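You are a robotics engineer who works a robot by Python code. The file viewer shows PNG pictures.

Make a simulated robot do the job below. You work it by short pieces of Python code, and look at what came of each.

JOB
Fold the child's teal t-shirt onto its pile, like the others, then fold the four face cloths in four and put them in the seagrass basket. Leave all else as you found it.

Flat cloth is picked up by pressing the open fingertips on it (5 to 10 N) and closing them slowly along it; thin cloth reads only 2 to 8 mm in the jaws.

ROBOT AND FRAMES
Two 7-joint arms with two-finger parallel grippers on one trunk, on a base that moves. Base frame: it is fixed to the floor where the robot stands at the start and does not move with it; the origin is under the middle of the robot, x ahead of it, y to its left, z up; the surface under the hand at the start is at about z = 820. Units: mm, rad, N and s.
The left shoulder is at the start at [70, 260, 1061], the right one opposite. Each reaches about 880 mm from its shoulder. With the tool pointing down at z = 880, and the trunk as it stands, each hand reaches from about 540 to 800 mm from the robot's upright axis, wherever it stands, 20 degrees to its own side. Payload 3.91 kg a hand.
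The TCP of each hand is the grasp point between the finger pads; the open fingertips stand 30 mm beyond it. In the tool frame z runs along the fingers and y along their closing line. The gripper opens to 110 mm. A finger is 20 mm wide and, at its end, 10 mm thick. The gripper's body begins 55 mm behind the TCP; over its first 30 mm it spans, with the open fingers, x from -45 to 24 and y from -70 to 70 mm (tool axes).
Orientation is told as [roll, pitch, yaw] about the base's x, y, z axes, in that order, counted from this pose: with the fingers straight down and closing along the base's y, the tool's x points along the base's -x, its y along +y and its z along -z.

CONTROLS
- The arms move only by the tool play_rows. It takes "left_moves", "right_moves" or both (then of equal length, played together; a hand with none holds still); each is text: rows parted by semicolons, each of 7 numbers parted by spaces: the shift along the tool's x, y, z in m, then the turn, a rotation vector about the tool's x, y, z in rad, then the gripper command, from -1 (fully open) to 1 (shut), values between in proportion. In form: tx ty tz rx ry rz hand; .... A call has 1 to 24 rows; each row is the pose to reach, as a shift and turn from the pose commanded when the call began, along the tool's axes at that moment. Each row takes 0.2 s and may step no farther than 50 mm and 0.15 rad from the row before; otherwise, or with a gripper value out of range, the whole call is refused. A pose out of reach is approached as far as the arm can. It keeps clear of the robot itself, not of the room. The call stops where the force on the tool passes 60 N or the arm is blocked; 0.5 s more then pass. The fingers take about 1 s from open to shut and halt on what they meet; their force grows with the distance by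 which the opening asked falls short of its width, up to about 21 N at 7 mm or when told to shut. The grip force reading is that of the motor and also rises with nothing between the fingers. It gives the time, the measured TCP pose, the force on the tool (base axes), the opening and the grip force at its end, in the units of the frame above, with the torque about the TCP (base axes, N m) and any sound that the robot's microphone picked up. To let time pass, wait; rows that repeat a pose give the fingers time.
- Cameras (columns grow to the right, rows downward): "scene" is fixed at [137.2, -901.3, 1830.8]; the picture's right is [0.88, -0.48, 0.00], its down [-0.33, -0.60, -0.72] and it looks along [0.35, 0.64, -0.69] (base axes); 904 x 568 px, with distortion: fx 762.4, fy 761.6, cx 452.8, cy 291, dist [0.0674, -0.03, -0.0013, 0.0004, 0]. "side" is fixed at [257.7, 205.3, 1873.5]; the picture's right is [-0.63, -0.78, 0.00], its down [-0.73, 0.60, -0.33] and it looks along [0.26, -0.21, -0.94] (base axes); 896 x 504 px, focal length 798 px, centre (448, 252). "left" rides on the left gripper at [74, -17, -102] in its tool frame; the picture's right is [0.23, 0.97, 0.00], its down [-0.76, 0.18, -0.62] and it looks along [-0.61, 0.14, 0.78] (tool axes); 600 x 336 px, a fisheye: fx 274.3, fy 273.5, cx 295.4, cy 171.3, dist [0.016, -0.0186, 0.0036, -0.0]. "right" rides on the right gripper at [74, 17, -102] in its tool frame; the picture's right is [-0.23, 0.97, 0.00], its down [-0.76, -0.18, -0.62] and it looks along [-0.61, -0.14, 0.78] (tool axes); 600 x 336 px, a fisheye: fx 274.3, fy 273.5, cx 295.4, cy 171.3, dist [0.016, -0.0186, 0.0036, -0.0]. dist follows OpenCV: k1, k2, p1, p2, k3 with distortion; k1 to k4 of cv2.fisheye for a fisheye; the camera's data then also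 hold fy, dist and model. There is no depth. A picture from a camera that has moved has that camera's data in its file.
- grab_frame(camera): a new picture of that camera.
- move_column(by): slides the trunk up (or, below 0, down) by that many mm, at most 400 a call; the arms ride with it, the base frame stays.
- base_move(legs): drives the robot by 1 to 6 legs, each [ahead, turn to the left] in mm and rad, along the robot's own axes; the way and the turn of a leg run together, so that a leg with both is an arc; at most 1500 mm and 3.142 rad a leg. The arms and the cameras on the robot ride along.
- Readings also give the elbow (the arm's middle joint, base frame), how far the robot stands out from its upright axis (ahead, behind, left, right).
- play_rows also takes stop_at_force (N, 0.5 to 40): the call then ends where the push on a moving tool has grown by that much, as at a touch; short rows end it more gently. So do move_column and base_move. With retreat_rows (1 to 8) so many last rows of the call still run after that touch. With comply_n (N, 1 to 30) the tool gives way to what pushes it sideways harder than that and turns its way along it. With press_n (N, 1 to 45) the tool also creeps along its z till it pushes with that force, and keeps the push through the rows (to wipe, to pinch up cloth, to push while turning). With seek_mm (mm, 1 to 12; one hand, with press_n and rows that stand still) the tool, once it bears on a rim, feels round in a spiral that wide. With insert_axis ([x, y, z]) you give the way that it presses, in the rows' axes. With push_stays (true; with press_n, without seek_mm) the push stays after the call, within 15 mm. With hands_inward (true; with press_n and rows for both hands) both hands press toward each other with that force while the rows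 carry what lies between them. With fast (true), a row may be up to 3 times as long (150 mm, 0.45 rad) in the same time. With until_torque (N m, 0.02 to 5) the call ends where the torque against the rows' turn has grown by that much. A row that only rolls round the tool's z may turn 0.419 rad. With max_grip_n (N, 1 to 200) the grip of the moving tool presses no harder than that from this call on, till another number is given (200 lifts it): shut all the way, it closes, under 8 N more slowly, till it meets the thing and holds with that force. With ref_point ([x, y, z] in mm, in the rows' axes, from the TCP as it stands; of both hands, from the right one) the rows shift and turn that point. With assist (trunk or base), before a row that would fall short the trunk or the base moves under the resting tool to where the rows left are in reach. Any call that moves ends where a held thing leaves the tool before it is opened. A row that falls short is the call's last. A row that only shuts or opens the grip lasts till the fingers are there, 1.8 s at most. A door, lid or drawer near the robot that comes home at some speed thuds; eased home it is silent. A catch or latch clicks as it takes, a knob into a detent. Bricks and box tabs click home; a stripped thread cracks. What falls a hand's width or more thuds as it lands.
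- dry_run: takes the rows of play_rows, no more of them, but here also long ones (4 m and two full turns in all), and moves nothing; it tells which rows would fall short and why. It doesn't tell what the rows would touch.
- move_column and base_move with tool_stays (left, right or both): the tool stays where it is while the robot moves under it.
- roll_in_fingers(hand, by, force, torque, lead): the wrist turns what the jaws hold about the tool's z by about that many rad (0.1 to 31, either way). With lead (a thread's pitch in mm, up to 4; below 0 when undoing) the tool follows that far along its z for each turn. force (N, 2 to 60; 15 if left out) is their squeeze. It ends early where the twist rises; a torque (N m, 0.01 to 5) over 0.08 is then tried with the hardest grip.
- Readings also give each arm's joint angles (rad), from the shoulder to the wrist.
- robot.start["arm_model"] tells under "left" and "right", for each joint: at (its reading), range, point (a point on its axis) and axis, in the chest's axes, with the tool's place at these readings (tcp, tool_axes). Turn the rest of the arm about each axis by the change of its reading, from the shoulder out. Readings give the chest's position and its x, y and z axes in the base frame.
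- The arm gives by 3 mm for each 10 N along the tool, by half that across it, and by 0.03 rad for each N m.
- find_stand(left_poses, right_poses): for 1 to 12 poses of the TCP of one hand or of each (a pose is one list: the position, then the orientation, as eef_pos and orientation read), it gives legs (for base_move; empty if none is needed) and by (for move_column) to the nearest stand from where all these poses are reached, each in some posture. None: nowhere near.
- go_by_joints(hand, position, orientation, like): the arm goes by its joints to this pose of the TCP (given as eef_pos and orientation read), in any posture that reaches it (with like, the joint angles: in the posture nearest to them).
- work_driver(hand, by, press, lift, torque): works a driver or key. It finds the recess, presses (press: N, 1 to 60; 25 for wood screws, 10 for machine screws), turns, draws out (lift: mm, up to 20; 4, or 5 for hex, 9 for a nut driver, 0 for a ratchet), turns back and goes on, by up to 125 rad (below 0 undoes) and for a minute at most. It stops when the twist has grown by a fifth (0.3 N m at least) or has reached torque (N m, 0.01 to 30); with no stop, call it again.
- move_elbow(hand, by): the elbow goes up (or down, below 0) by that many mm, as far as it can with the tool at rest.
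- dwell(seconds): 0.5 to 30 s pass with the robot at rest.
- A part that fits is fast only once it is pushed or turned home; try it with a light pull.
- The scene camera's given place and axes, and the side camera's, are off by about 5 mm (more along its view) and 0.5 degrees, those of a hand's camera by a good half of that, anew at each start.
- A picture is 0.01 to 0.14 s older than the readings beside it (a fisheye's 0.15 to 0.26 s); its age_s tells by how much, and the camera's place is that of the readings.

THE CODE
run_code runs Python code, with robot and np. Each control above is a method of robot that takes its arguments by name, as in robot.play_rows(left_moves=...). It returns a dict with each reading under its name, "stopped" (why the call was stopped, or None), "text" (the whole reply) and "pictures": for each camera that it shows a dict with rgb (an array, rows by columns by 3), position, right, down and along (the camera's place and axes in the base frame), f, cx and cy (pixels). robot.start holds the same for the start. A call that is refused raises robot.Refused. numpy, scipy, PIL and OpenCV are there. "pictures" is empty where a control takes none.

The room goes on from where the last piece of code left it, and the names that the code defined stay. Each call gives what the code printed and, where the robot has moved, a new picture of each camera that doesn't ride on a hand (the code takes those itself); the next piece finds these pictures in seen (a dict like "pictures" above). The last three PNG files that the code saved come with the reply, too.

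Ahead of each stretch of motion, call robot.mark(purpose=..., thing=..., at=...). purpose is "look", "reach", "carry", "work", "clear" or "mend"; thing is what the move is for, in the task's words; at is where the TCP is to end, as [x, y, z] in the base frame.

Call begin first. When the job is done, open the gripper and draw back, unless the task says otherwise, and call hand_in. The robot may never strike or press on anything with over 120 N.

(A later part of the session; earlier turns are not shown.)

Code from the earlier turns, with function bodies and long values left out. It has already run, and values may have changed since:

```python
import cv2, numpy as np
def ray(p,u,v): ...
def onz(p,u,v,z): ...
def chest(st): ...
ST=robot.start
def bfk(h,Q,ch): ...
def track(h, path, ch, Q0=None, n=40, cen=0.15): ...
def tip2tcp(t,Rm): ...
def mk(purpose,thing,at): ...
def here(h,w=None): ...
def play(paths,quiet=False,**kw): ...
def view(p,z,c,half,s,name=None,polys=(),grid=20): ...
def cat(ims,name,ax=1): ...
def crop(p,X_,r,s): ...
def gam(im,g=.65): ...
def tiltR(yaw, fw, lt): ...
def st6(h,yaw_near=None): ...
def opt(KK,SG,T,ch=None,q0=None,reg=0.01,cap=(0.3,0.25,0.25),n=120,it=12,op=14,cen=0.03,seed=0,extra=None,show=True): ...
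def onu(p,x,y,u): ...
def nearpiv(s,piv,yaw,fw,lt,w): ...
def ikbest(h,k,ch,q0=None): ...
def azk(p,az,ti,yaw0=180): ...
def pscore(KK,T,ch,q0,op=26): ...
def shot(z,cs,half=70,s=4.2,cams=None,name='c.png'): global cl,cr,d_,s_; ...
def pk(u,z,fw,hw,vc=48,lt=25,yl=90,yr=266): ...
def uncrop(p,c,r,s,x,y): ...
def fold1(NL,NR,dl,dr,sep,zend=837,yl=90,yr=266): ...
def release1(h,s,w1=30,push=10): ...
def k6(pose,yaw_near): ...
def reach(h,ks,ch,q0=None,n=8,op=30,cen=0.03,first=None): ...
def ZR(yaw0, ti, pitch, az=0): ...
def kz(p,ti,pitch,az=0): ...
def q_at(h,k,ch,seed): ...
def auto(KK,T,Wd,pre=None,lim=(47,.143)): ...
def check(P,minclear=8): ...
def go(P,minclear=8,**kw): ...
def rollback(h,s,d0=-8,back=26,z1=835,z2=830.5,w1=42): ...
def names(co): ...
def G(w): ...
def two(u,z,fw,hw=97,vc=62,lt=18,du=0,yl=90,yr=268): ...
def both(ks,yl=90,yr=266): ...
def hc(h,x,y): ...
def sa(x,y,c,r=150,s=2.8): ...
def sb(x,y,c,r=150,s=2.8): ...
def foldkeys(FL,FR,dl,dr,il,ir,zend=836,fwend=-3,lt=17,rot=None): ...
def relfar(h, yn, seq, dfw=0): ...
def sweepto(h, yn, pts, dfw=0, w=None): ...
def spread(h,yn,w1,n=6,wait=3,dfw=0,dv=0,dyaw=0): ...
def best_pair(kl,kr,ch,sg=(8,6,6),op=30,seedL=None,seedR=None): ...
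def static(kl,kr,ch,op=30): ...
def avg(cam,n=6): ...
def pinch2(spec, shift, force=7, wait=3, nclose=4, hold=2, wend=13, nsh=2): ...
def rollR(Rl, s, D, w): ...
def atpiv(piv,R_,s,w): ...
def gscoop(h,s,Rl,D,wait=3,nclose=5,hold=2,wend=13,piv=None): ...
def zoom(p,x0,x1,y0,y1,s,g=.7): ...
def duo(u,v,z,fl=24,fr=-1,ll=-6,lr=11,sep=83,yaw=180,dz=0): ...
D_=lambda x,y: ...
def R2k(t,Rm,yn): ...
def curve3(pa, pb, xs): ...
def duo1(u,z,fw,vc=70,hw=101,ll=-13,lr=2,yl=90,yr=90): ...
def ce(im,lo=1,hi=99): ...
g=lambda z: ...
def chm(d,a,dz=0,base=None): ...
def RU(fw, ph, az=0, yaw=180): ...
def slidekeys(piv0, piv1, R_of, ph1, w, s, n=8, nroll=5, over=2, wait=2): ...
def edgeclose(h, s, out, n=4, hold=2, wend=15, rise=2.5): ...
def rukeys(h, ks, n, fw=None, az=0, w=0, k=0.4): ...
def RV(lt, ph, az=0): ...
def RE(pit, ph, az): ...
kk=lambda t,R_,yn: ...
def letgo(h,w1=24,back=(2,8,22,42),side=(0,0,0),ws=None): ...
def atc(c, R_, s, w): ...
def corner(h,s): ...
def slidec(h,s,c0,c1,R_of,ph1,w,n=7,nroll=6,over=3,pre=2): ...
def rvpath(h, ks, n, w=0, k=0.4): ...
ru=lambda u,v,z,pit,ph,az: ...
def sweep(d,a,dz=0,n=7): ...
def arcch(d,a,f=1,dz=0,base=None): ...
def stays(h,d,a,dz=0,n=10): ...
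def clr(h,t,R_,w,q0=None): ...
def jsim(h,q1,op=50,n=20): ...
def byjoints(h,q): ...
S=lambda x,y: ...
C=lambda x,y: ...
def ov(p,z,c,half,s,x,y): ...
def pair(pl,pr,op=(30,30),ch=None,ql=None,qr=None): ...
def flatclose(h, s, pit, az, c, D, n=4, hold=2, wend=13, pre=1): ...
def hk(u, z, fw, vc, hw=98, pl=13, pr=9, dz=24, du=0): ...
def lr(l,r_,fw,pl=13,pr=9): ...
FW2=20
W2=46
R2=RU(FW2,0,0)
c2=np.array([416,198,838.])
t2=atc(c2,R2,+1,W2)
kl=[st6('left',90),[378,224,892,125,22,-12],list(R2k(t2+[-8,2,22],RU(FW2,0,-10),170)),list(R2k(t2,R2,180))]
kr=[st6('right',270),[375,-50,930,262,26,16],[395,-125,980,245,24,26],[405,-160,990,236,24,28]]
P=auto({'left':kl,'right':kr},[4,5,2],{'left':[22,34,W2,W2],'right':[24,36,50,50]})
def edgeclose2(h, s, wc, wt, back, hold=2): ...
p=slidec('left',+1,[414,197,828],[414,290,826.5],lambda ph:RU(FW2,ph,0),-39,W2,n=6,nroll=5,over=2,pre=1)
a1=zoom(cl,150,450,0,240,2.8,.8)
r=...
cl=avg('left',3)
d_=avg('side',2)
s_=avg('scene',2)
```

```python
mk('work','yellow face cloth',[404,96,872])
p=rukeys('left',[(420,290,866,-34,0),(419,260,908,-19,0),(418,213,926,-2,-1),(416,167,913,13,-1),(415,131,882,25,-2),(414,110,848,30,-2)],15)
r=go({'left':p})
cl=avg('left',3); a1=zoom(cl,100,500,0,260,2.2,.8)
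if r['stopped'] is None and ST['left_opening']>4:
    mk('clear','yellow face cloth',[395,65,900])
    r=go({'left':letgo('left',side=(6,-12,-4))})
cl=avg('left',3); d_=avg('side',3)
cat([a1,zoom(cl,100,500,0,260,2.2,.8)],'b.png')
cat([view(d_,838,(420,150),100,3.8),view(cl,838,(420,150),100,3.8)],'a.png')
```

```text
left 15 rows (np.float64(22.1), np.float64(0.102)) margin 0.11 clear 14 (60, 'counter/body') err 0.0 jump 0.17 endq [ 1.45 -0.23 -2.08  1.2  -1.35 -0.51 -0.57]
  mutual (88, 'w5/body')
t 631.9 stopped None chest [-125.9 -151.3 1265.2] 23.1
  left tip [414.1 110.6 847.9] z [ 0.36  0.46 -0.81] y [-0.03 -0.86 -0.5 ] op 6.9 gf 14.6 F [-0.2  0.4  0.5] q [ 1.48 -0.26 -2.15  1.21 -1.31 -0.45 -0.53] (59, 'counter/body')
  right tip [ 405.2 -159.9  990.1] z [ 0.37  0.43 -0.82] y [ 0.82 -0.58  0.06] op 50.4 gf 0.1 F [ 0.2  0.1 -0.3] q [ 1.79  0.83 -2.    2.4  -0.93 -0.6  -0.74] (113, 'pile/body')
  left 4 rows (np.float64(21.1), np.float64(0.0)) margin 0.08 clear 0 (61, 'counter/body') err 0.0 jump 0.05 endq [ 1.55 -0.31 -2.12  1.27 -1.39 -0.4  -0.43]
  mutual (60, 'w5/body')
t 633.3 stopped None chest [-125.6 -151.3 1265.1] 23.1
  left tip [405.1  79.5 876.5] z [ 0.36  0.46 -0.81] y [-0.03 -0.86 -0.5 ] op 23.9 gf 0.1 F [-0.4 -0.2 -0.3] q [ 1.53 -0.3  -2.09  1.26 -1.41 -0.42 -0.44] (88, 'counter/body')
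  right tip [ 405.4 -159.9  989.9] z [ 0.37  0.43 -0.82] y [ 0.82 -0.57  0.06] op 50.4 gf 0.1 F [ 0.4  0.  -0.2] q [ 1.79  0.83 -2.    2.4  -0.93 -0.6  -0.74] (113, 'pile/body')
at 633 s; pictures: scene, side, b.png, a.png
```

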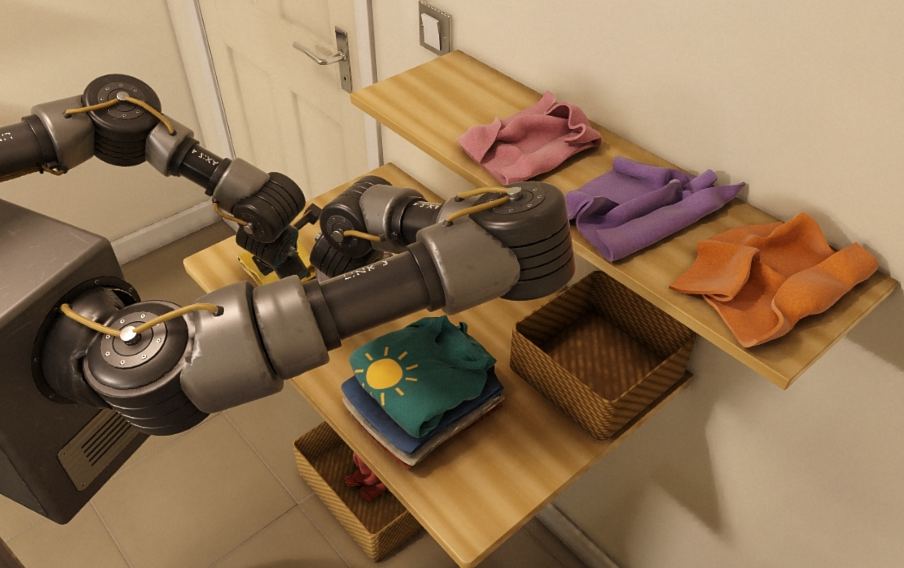

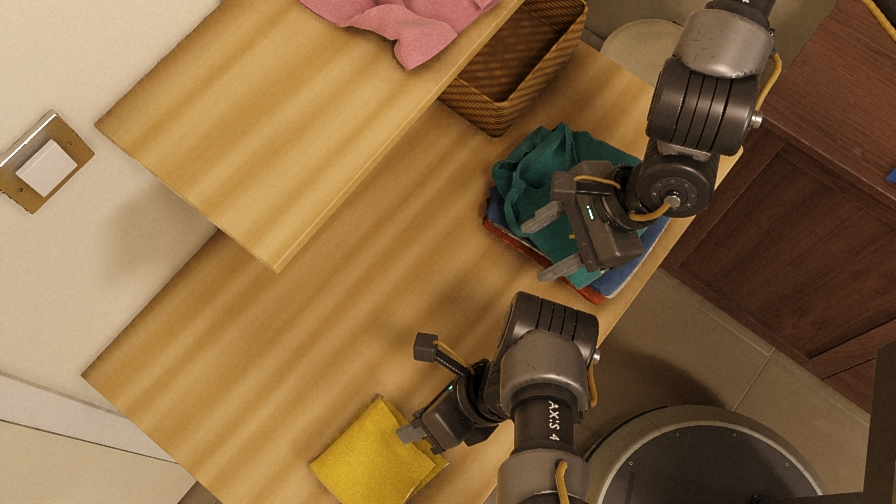

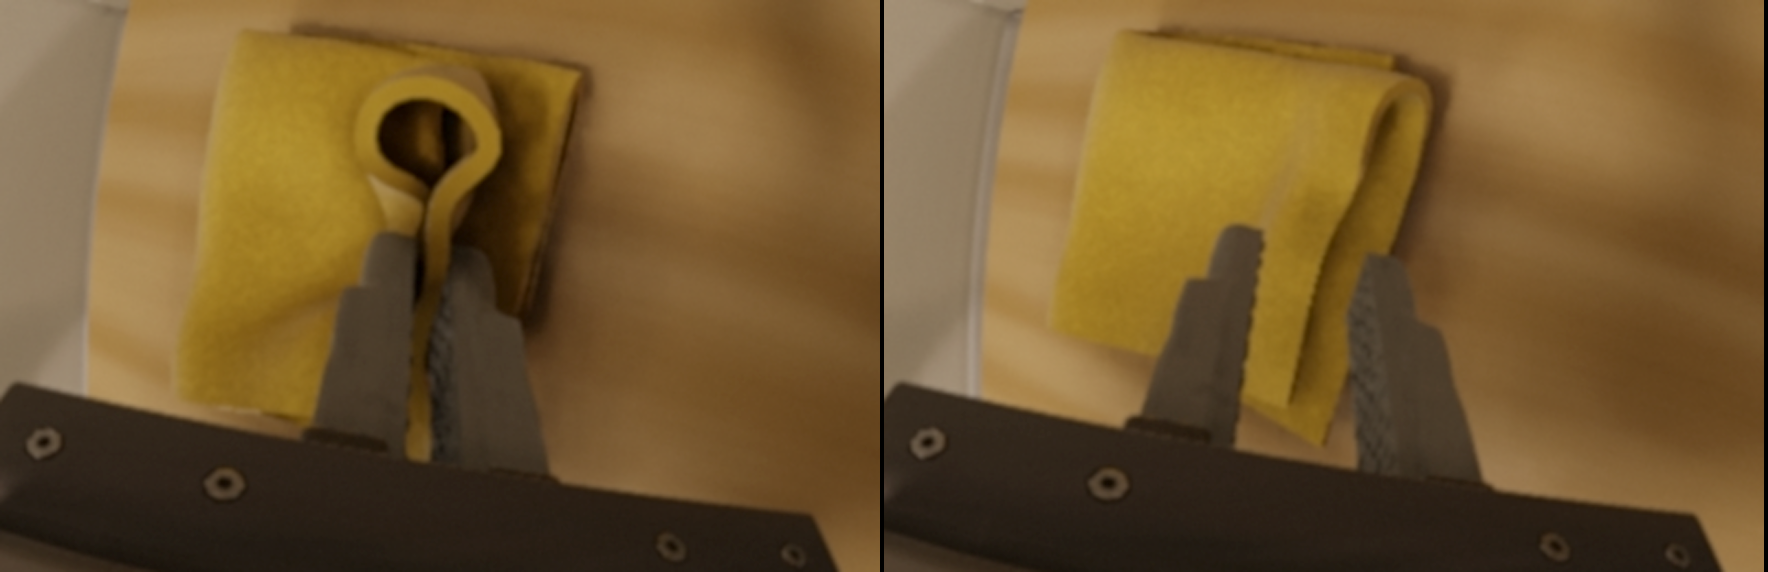

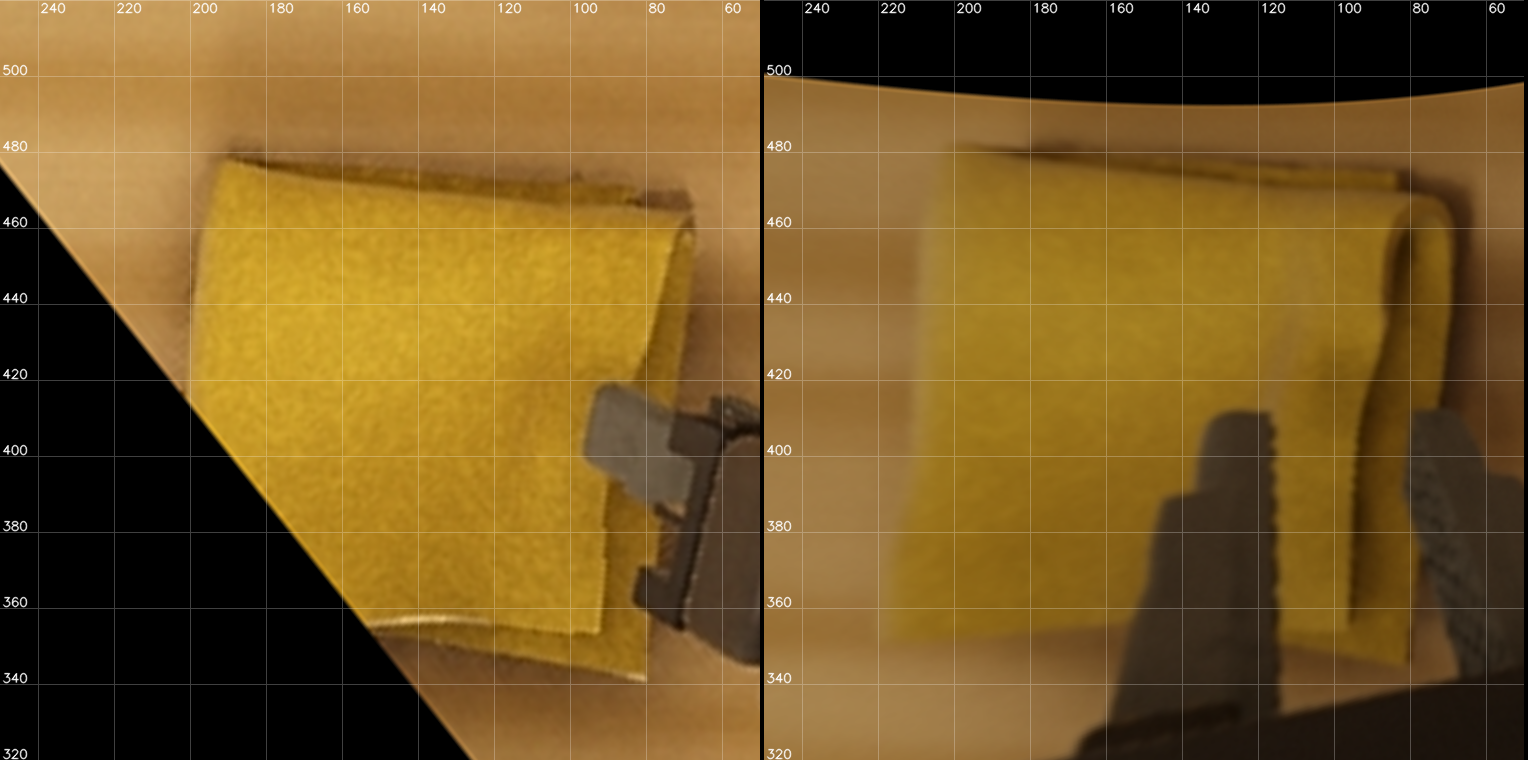

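```python
PIT=39; WC=60
R1=RV(PIT,0,-3); tgt=atc([391,135,852],R1,+1,WC)
kr=[st6('right',236),[392,-60,950,250,16,35],list(R2k(tgt+[2,-26,34],R1,270)),list(R2k(tgt,R1,270))]
kl=[st6('left',180),[420,160,950,176,24,15],[432,245,1010,180,27,2],[432,270,1040,182,29,0]]
P=auto({'left':kl,'right':kr},[4,5,3],{'left':[24,30,36,40],'right':[50,54,WC,WC]})
mk('reach','yellow face cloth',tip2tcp(tgt,R1))
r=go(P)
print(corner('right',+1).round(1))
shot(840,[('right',(400,140)),('left',(400,140))],half=100,s=3.8)
```

```text
left 12 rows (np.float64(31.7), np.float64(0.073)) margin 0.11 clear 0 (114, 'counter/body') err 0.0 jump 0.12 endq [ 1.82  0.49 -1.89  1.58 -0.97 -0.11 -0.83]
  right 12 rows (np.float64(44.2), np.float64(0.082)) margin 0.17 clear 3 (79, 'pile/body') err 0.0 jump 0.12 endq [ 1.37  0.18 -1.91  1.52 -0.5  -0.28 -1.52]
  mutual (64, 'body/cam')
t 636.1 stopped None chest [-125.7 -151.4 1266.3] 23.1
  left tip [ 432.   269.4 1040.4] z [ 0.48 -0.   -0.88] y [ 0.03 -1.    0.02] op 38.6 gf 0.0 F [0.3 0.3 0.3] q [ 1.82  0.48 -1.89  1.58 -0.98 -0.1  -0.84] (209, 'shelf/body')
  right tip [360.8 144.6 858.7] z [ 0.03  0.63 -0.78] y [ 1.   -0.05 -0.  ] op 59.5 gf 0.0 F [ 0.8  0.1 -0.3] q [ 1.36  0.18 -1.91  1.52 -0.49 -0.28 -1.52] (82, 'counter/body')
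[390.1 135.4 852.3]
at 636 s; pictures: scene, side, c.png, b.png
```

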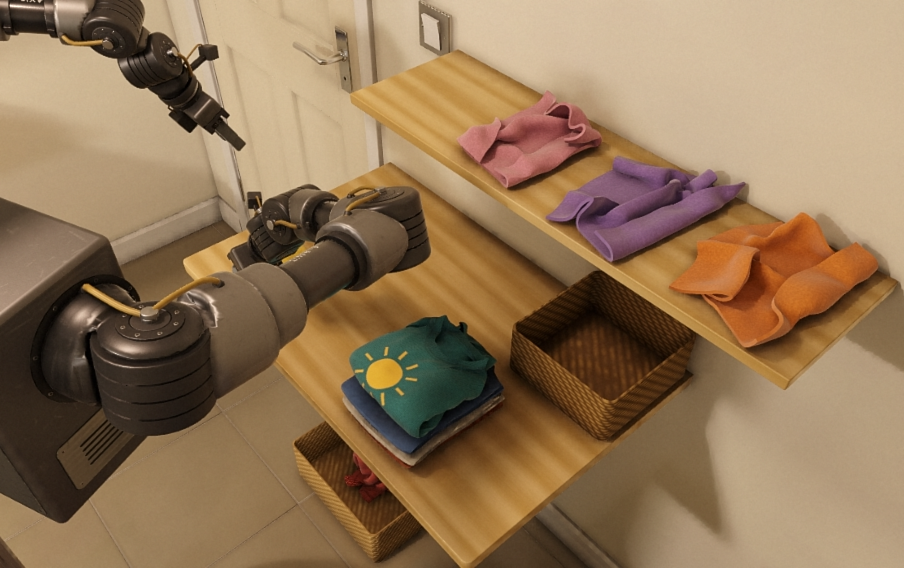

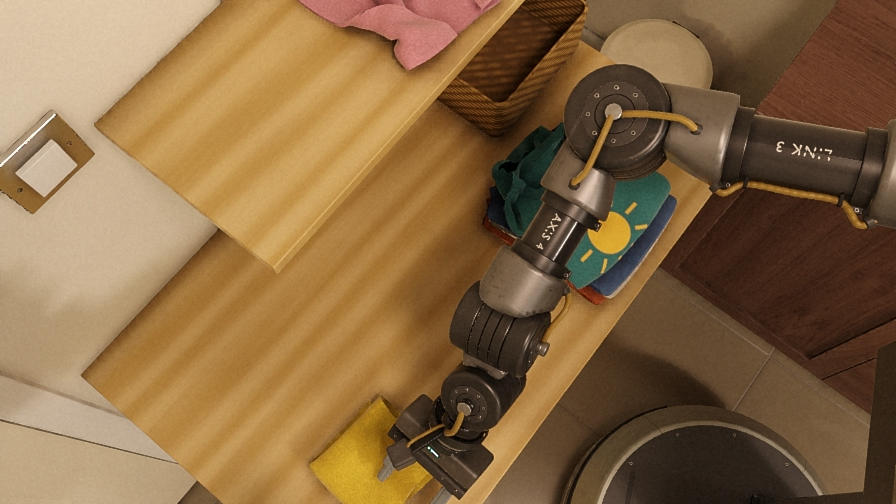

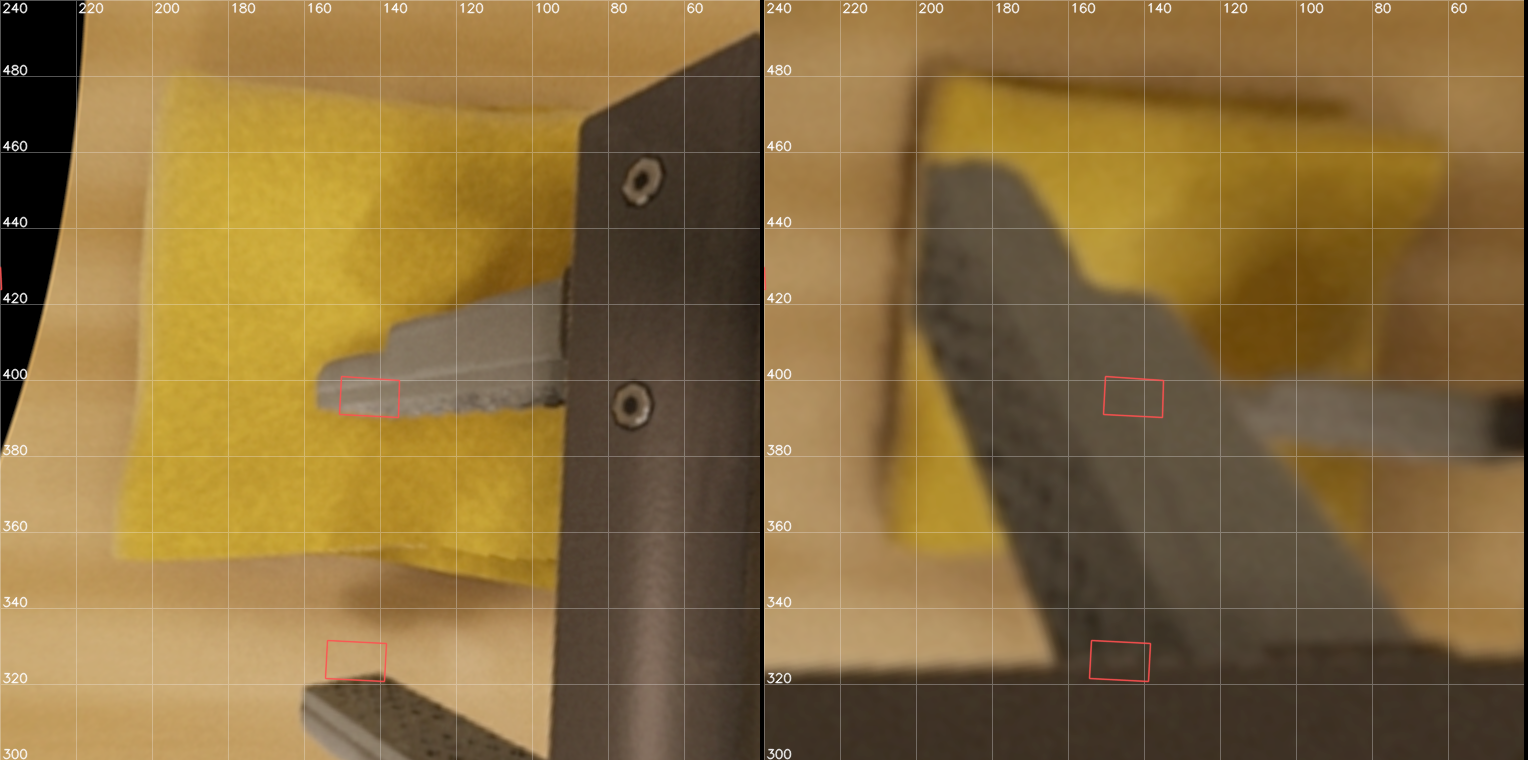

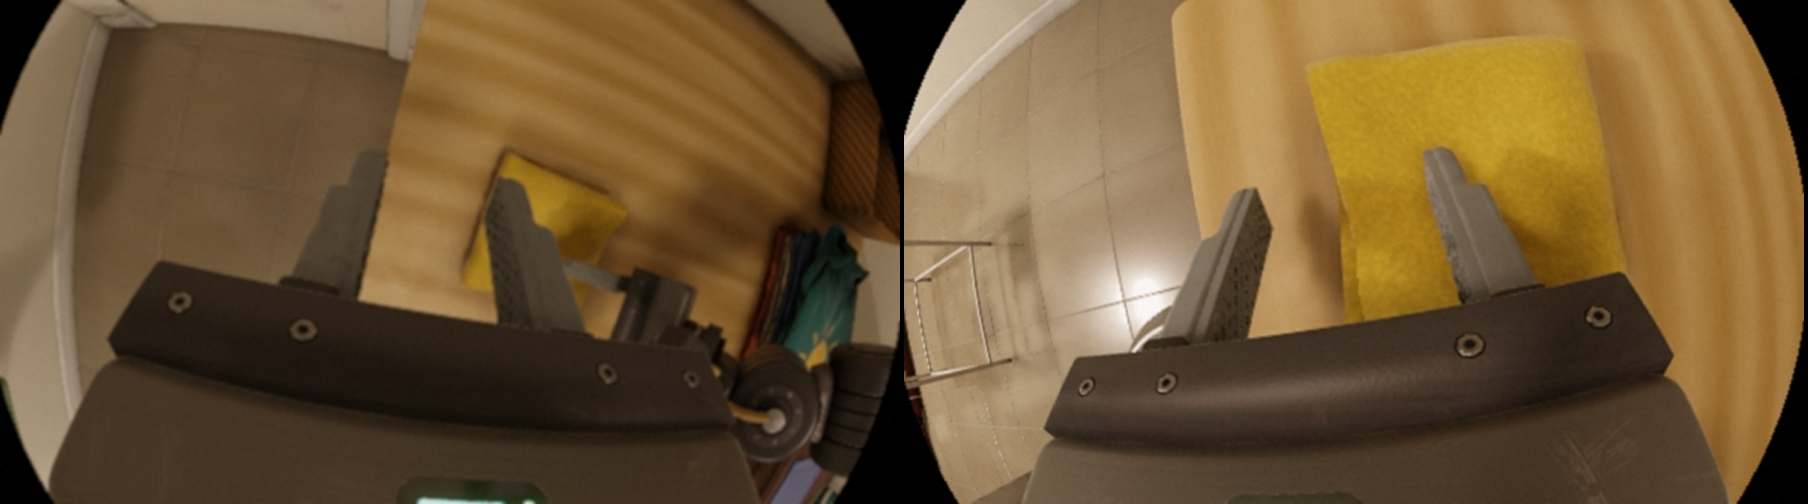

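```python
p=slidec('right',+1,[399,134,834],[285,134,831.5],lambda ph:RV(PIT,ph,-2),48,WC,n=7,nroll=6,over=3)
r=go({'right':p},press_n=3)
c=corner('right',+1); print(c.round(1))
cr=avg('right',3); a1=zoom(cr,150,500,0,260,2.4,.8)
if r['stopped'] is None and 280<c[0]<290:
    r=play({'right':edgeclose2('right',+1,36,11,9)})
cr=avg('right',3)
cat([a1,zoom(cr,150,500,0,260,2.4,.8)],'b.png')
```

```text
right 13 rows (np.float64(23.6), np.float64(0.14)) margin 0.2 clear 12 (56, 'counter/body') err 0.0 jump 0.22 endq [ 1.22 -0.2  -2.26  1.65 -0.45 -1.39 -1.64]
  mutual (107, 'body/cam')
t 639.2 stopped None chest [-126.5 -151.  1266.3] 23.1
  left tip [ 431.4  270.  1040.4] z [ 0.48 -0.   -0.88] y [ 0.03 -1.    0.02] op 38.6 gf 0.0 F [-0.   0.4  0.2] q [ 1.82  0.48 -1.89  1.57 -0.98 -0.1  -0.84] (211, 'shelf/body')
  right tip [259.2 145.  812.4] z [ 0.61  0.61 -0.51] y [ 0.66 -0.03  0.75] op 60.5 gf 1.6 F [1.1 0.4 4.1] q [ 1.22 -0.21 -2.27  1.64 -0.47 -1.4  -1.61] (57, 'counter/body')
[283.6 136.3 831. ]
t 641.5 stopped None chest [-126.  -151.  1266.3] 23.1
  left tip [ 431.9  269.9 1040.4] z [ 0.48 -0.   -0.88] y [ 0.03 -1.    0.02] op 38.6 gf 0.1 F [0.  0.5 0. ] q [ 1.82  0.48 -1.89  1.57 -0.98 -0.1  -0.84] (210, 'shelf/body')
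  right tip [270.5 138.5 833.9] z [ 0.6   0.61 -0.52] y [ 0.67 -0.02  0.74] op 15.6 gf 20.1 F [ 0.5 -0.2  0.2] q [ 1.24 -0.15 -2.19  1.71 -0.52 -1.4  -1.64] (60, 'counter/body')
at 642 s; pictures: scene, side, b.png
```

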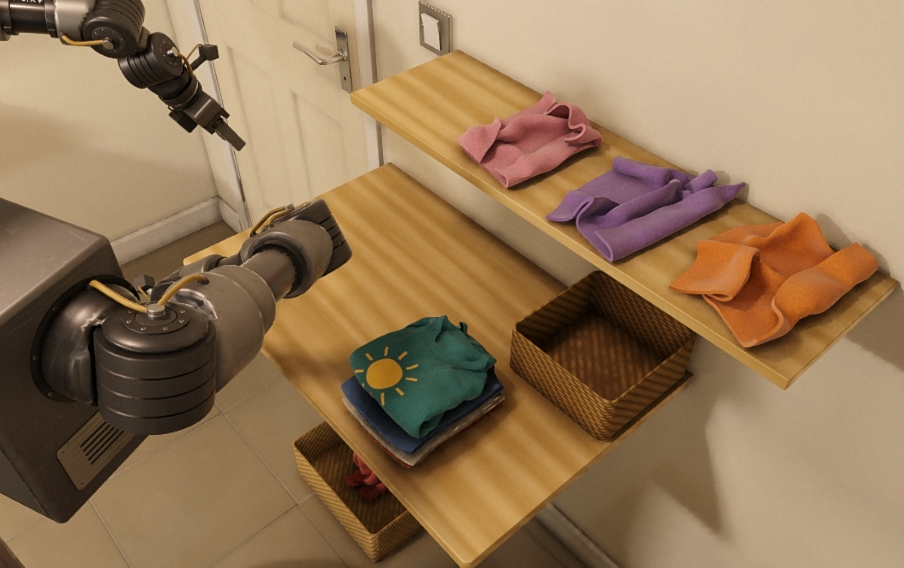

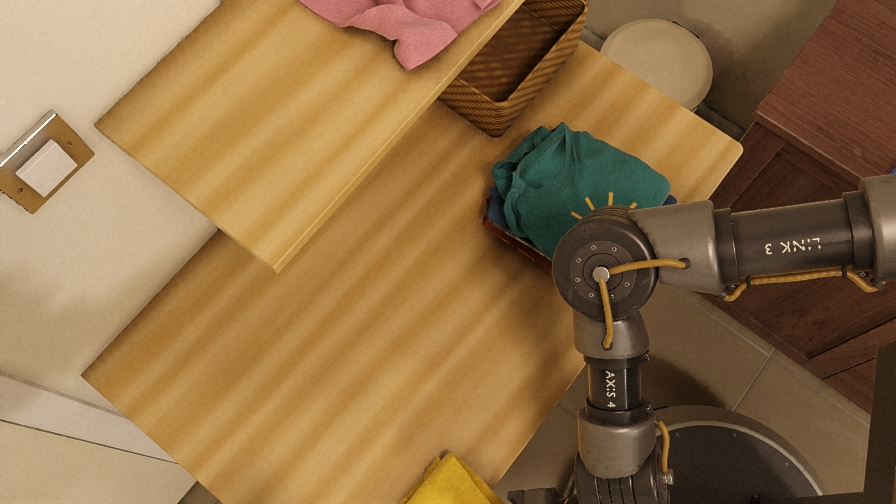

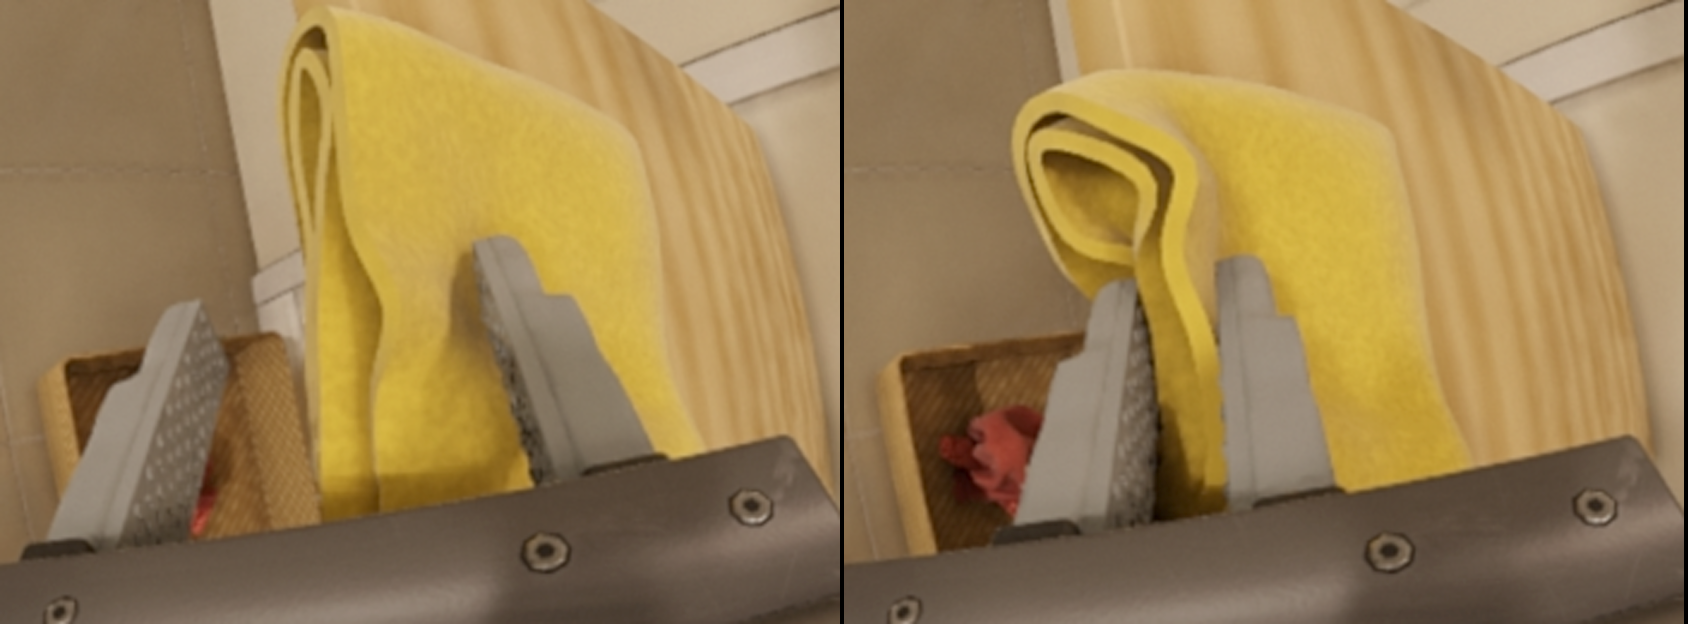

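```python
cr=avg('right',8); cl=avg('left',6); s_=avg('scene',4)
cat([zoom(cr,200,380,20,230,4.5,.9),gam(crop(cl,(300,140,835),50,8),.7)],'b.png')
```

```text
at 642 s; pictures: b.png
```

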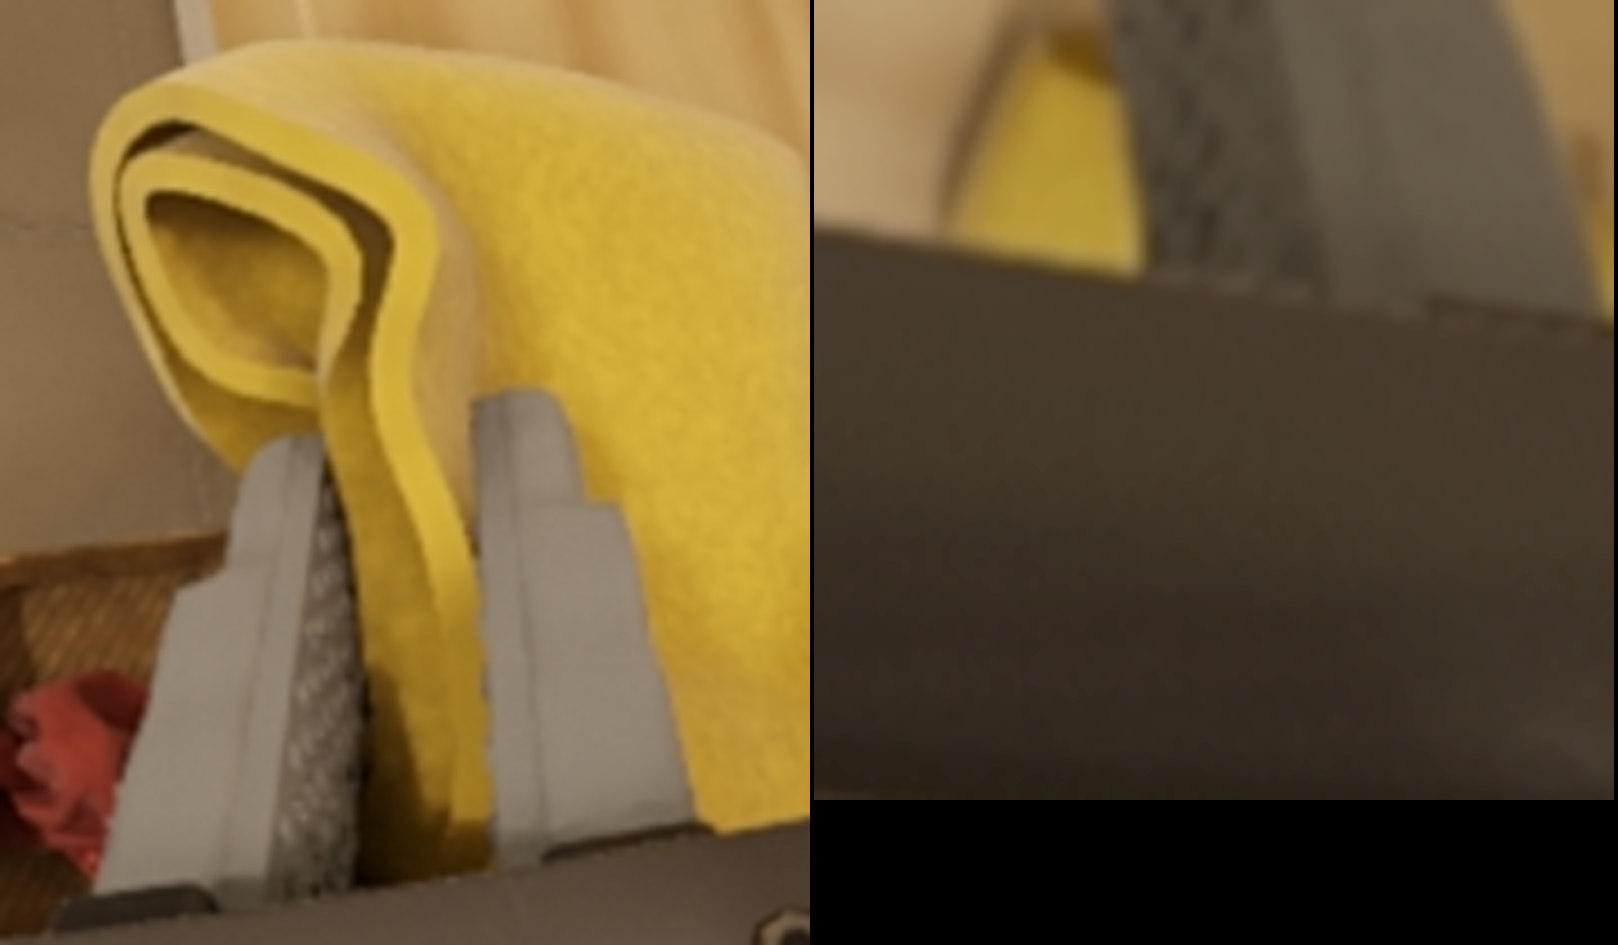

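```python
mk('mend','yellow face cloth',[250,125,835])
R_=RV(PIT,48,-2)
p=[(atc([281,134,835.5],R_,+1,28),R_,28),(atc([283,136,832.5],R_,+1,45),R_,45),(atc([284,136,831.5],R_,+1,58),R_,58),(atc([289,136,831.5],R_,+1,60),R_,60),(atc([295,136,831.5],R_,+1,60),R_,60)]
r=go({'right':p}); print(corner('right',+1).round(1))
cr=avg('right',4); d_=avg('side',3)
cat([zoom(cr,150,500,0,260,2.6,.8),view(d_,836,(330,130),80,4)],'b.png')
```

```text
right 5 rows (np.float64(10.3), np.float64(0.004)) margin 0.2 clear 4 (47, 'counter/body') err 0.0 jump 0.03 endq [ 1.24 -0.2  -2.28  1.64 -0.44 -1.36 -1.62]
  mutual (229, 'body/w5')
t 642.9 stopped None chest [-125.8 -151.2 1266.3] 23.1
  left tip [ 431.9  269.8 1040.2] z [ 0.48 -0.   -0.88] y [ 0.03 -1.    0.02] op 38.6 gf 0.0 F [0.1 0.4 0.2] q [ 1.82  0.48 -1.89  1.57 -0.98 -0.1  -0.84] (210, 'shelf/body')
  right tip [270.2 144.8 814.3] z [ 0.6   0.61 -0.52] y [ 0.67 -0.02  0.74] op 59.8 gf 0.7 F [-0.6  0.   2. ] q [ 1.24 -0.21 -2.28  1.64 -0.46 -1.36 -1.59] (48, 'counter/body')
[294.6 136.2 832.3]
at 643 s; pictures: scene, side, b.png
```

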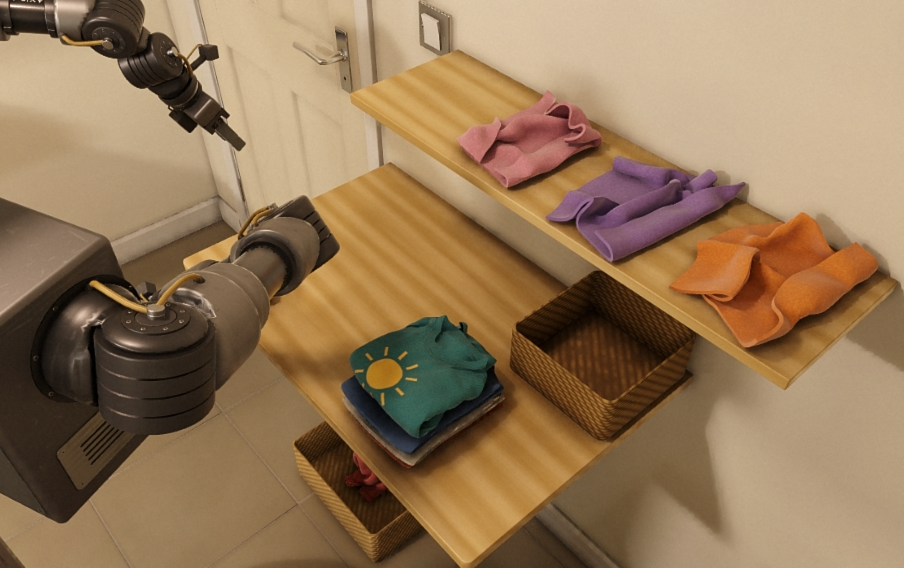

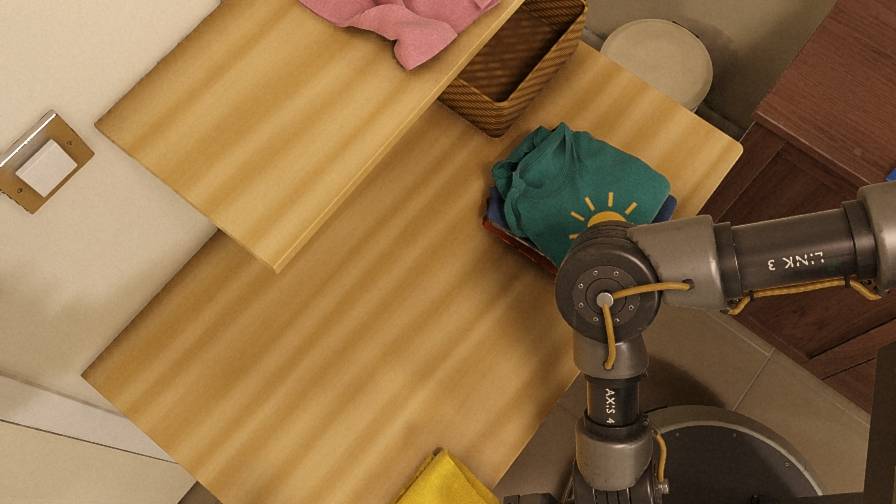

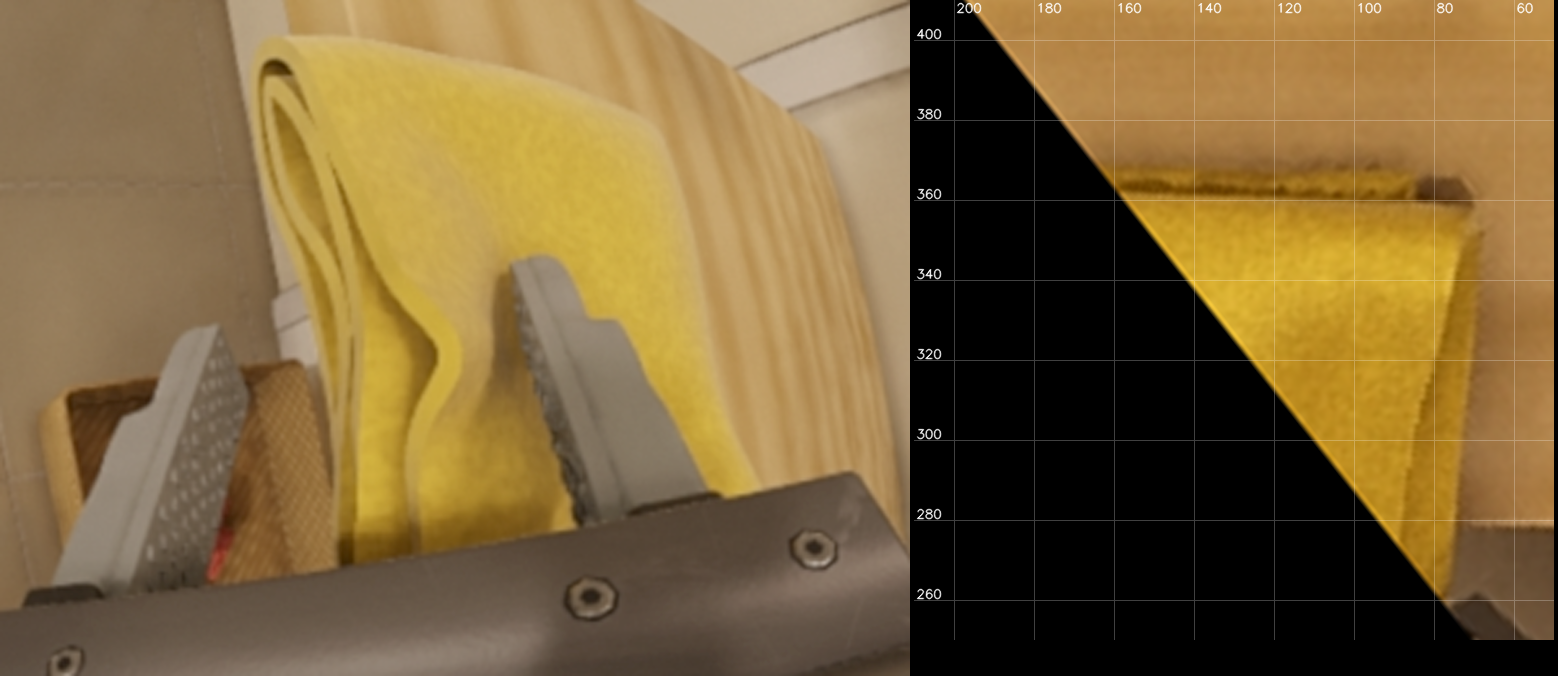

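```python
R2_=RV(PIT,52,-2)
p=[(atc([298,136,832],R_,+1,60),R_,60),(atc([296,136,844],R_,+1,60),R_,60),(atc([285,136,845],R2_,+1,60),R2_,60),(atc([283.5,136,832.5],R2_,+1,56),R2_,56)]
r=go({'right':p},quiet=True); print(corner('right',+1).round(1))
cr=avg('right',3); a1=zoom(cr,150,500,0,260,2.4,.8)
r=play({'right':edgeclose2('right',+1,28,11,6)})
cr=avg('right',3)
cat([a1,zoom(cr,150,500,0,260,2.4,.8)],'b.png')
```

```text
right 4 rows (np.float64(12.2), np.float64(0.07)) margin 0.17 clear 0 (45, 'counter/body') err 0.0 jump 0.08 endq [ 1.21 -0.23 -2.29  1.62 -0.48 -1.44 -1.62]
  mutual (227, 'body/w5')
[284.1 136.1 832.2]
t 646.2 stopped None chest [-126.1 -151.  1266.3] 23.1
  left tip [ 431.8  270.  1040.3] z [ 0.48 -0.   -0.88] y [ 0.03 -1.    0.02] op 38.6 gf 0.0 F [0.3 0.1 0.3] q [ 1.82  0.48 -1.89  1.57 -0.98 -0.1  -0.84] (210, 'shelf/body')
  right tip [272.5 140.7 834.8] z [ 0.64  0.6  -0.48] y [ 0.62 -0.03  0.78] op 10.7 gf 19.3 F [ 0.7 -0.2  0.3] q [ 1.23 -0.18 -2.21  1.68 -0.54 -1.45 -1.63] (59, 'counter/body')
at 646 s; pictures: scene, side, b.png
```

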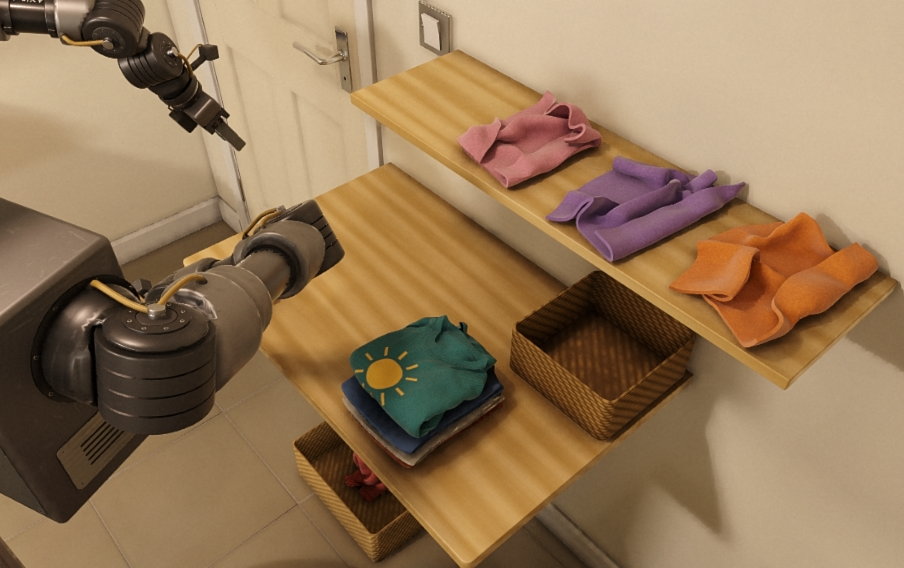

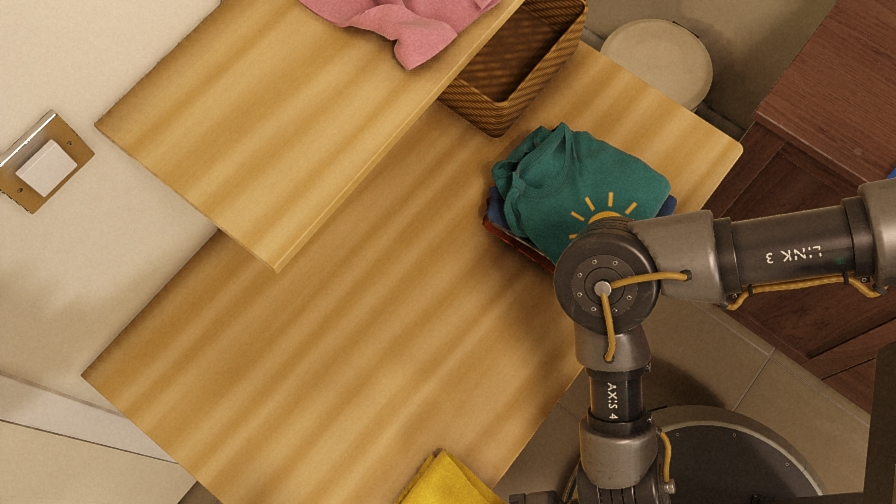

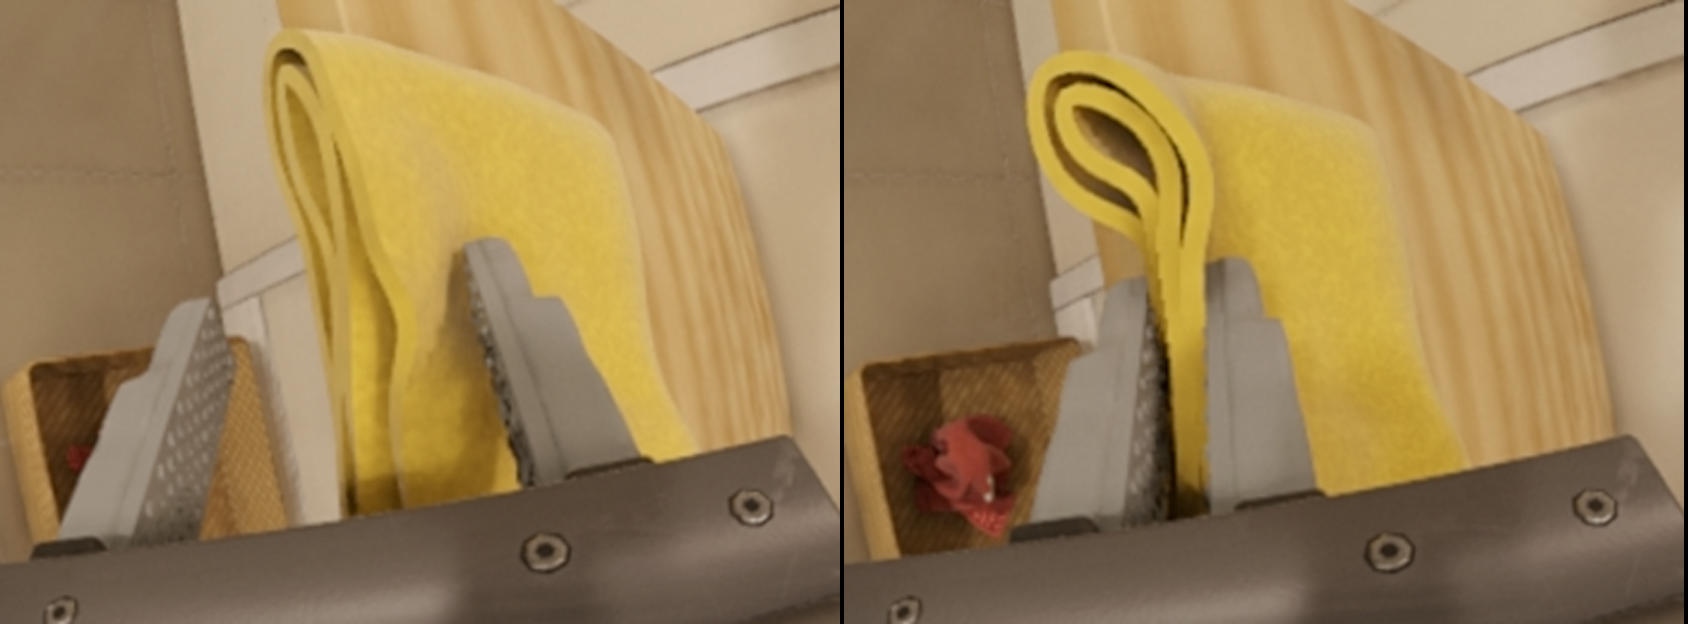

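```python
def basketplan(dz=0,ve=-451,ue=704,seed=0):
    k0=st6('right',270); rv_=lambda u,v,z,pit,ph,az:list(R2k(np.array([u,v,z],float),RU(pit,ph,az),180+az))
    KK={'right':[k0,rv_(290,k0[1]-4,875,PIT,-44,86),rv_(360,105,938,PIT,-22,76),rv_(465,25,965,PIT,6,52),[570,-70,958,199,40,42],[646,-199,956,179,52,41],[681,-321,966,170,58,40],
        rv_(688,-366,942+dz*.3,47,30,0),rv_(696,-388,910+dz*.7,43,22,0),rv_(701,-404,885+dz,40,14,0),rv_(703,(-404+ve)/2+3,868+dz,38,6,0),rv_(ue,ve,860+dz,38,-2,0)]}
    SG={'right':[[0]*6,[0]*6,[8,8,4,4,4,4],[10,10,4,6,6,6],[5,10,4,6,6,6],[3,5,4,5,4,5],[3,3,3,3,3,4],[2,1,2,3,3,4],[2,1,1,3,2,3],[2,1,1,3,2,3],[2,1,1,2,2,3],[2,1,0,2,1,2]]}
    T=[3,4,5,4,4,3,2,2,2,2,2]
    K,Qe=opt(KK,SG,T,op=12,it=12,cap=(.25,.18,.25),seed=seed)
    return [list(k) for k in K['right']],T
KB,TB=basketplan()
P=auto({'right':KB[:8]},TB[:7],[0]*8)
print(check(P))
```

```text
score -0.002 [[0.55 0.19]]
right [[273, 141, 835, 287, 53, 51], [290, 137, 875, 282, 46, 47], [365, 110, 936, 261, 31, 41], [464, 20, 967, 233, 22, 41], [569, -68, 958, 202, 40, 43], [646, -199, 959, 178, 52, 42], [679, -321, 966, 170, 58, 39], [687, -366, 943, 167, 51, 29], [698, -388, 910, 173, 44, 21], [701, -404, 885, 179, 41, 14], [704, -424, 868, 178, 38, 7], [705, -450, 860, 179, 38, -5]] endq [ 0.78  0.97 -0.81  1.24 -0.78 -0.68 -1.46]
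  right 25 rows (np.float64(44.7), np.float64(0.139)) margin 0.27 clear 24 (26, 'basketF/body') err 0.0 jump 0.22 endq [ 0.56  1.08 -0.6   1.57 -0.56 -0.44 -1.12]
  mutual (101, 'body/cam')
True
at 646 s; pictures: none, as the robot has not moved
```

```python
d_=avg('side',2)
b=onz(d_,664,272,0); print('cabinet foot',b.round())
o,d=ray(d_,757,118); t=((b[:2]-o[:2])@d[:2])/(d[:2]@d[:2]); print('top corner',(o+d*t).round())
Qs,M,Cl,E=track('right',[(tip2tcp(t,Rm),Rm) for t,Rm,w in P['right']],chest(ST),Q0=ST['right_joint angles'],cen=.03)
pts,axs,p_,Rm_=bfk('right',Qs[0],chest(ST)); print(pts[::3,3].round(), Qs[0,::3,2].round(2))
```

```text
cabinet foot [ 243. -662.    0.]
top corner [ 290. -662.  729.]
[[ 327. -160. 1122.]
 [ 353. -225. 1102.]
 [ 357. -286. 1072.]
 [ 374. -347. 1086.]
 [ 374. -410. 1092.]
 [ 349. -468. 1072.]
 [ 323. -526. 1072.]
 [ 289. -593. 1094.]
 [ 283. -614. 1117.]] [-2.11 -1.75 -1.21 -1.03 -0.91 -0.81 -0.71 -0.62 -0.6 ]
at 646 s; pictures: none, as the robot has not moved
```

```python
mk('carry','yellow face cloth',[686,-449,884])
r=go(P)
s_=avg('scene',2); cr=avg('right',3); d_=avg('side',3)
cat([zoom(d_,400,580,0,150,4.6,.5),zoom(cr,50,500,0,300,2.2,.6)],'b.png')
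```

```text
right 25 rows (np.float64(44.7), np.float64(0.139)) margin 0.27 clear 24 (26, 'basketF/body') err 0.0 jump 0.22 endq [ 0.56  1.08 -0.6   1.57 -0.56 -0.44 -1.12]
  mutual (101, 'body/cam')
t 652.5 stopped None chest [-125.5 -151.3 1266.7] 23.1
  left tip [ 432.1  269.7 1040.2] z [ 0.48 -0.   -0.88] y [ 0.03 -1.    0.02] op 38.6 gf 0.1 F [0.4 0.3 0.2] q [ 1.82  0.48 -1.89  1.57 -0.98 -0.1  -0.84] (209, 'shelf/body')
  right tip [ 687.  -366.2  944.7] z [ 0.74  0.33 -0.59] y [-0.01 -0.87 -0.49] op 10.4 gf 19.1 F [0.2 0.1 0.2] q [ 0.57  1.09 -0.62  1.58 -0.55 -0.44 -1.1 ] (25, 'shelf/w6')
at 653 s; pictures: scene, side, b.png
```

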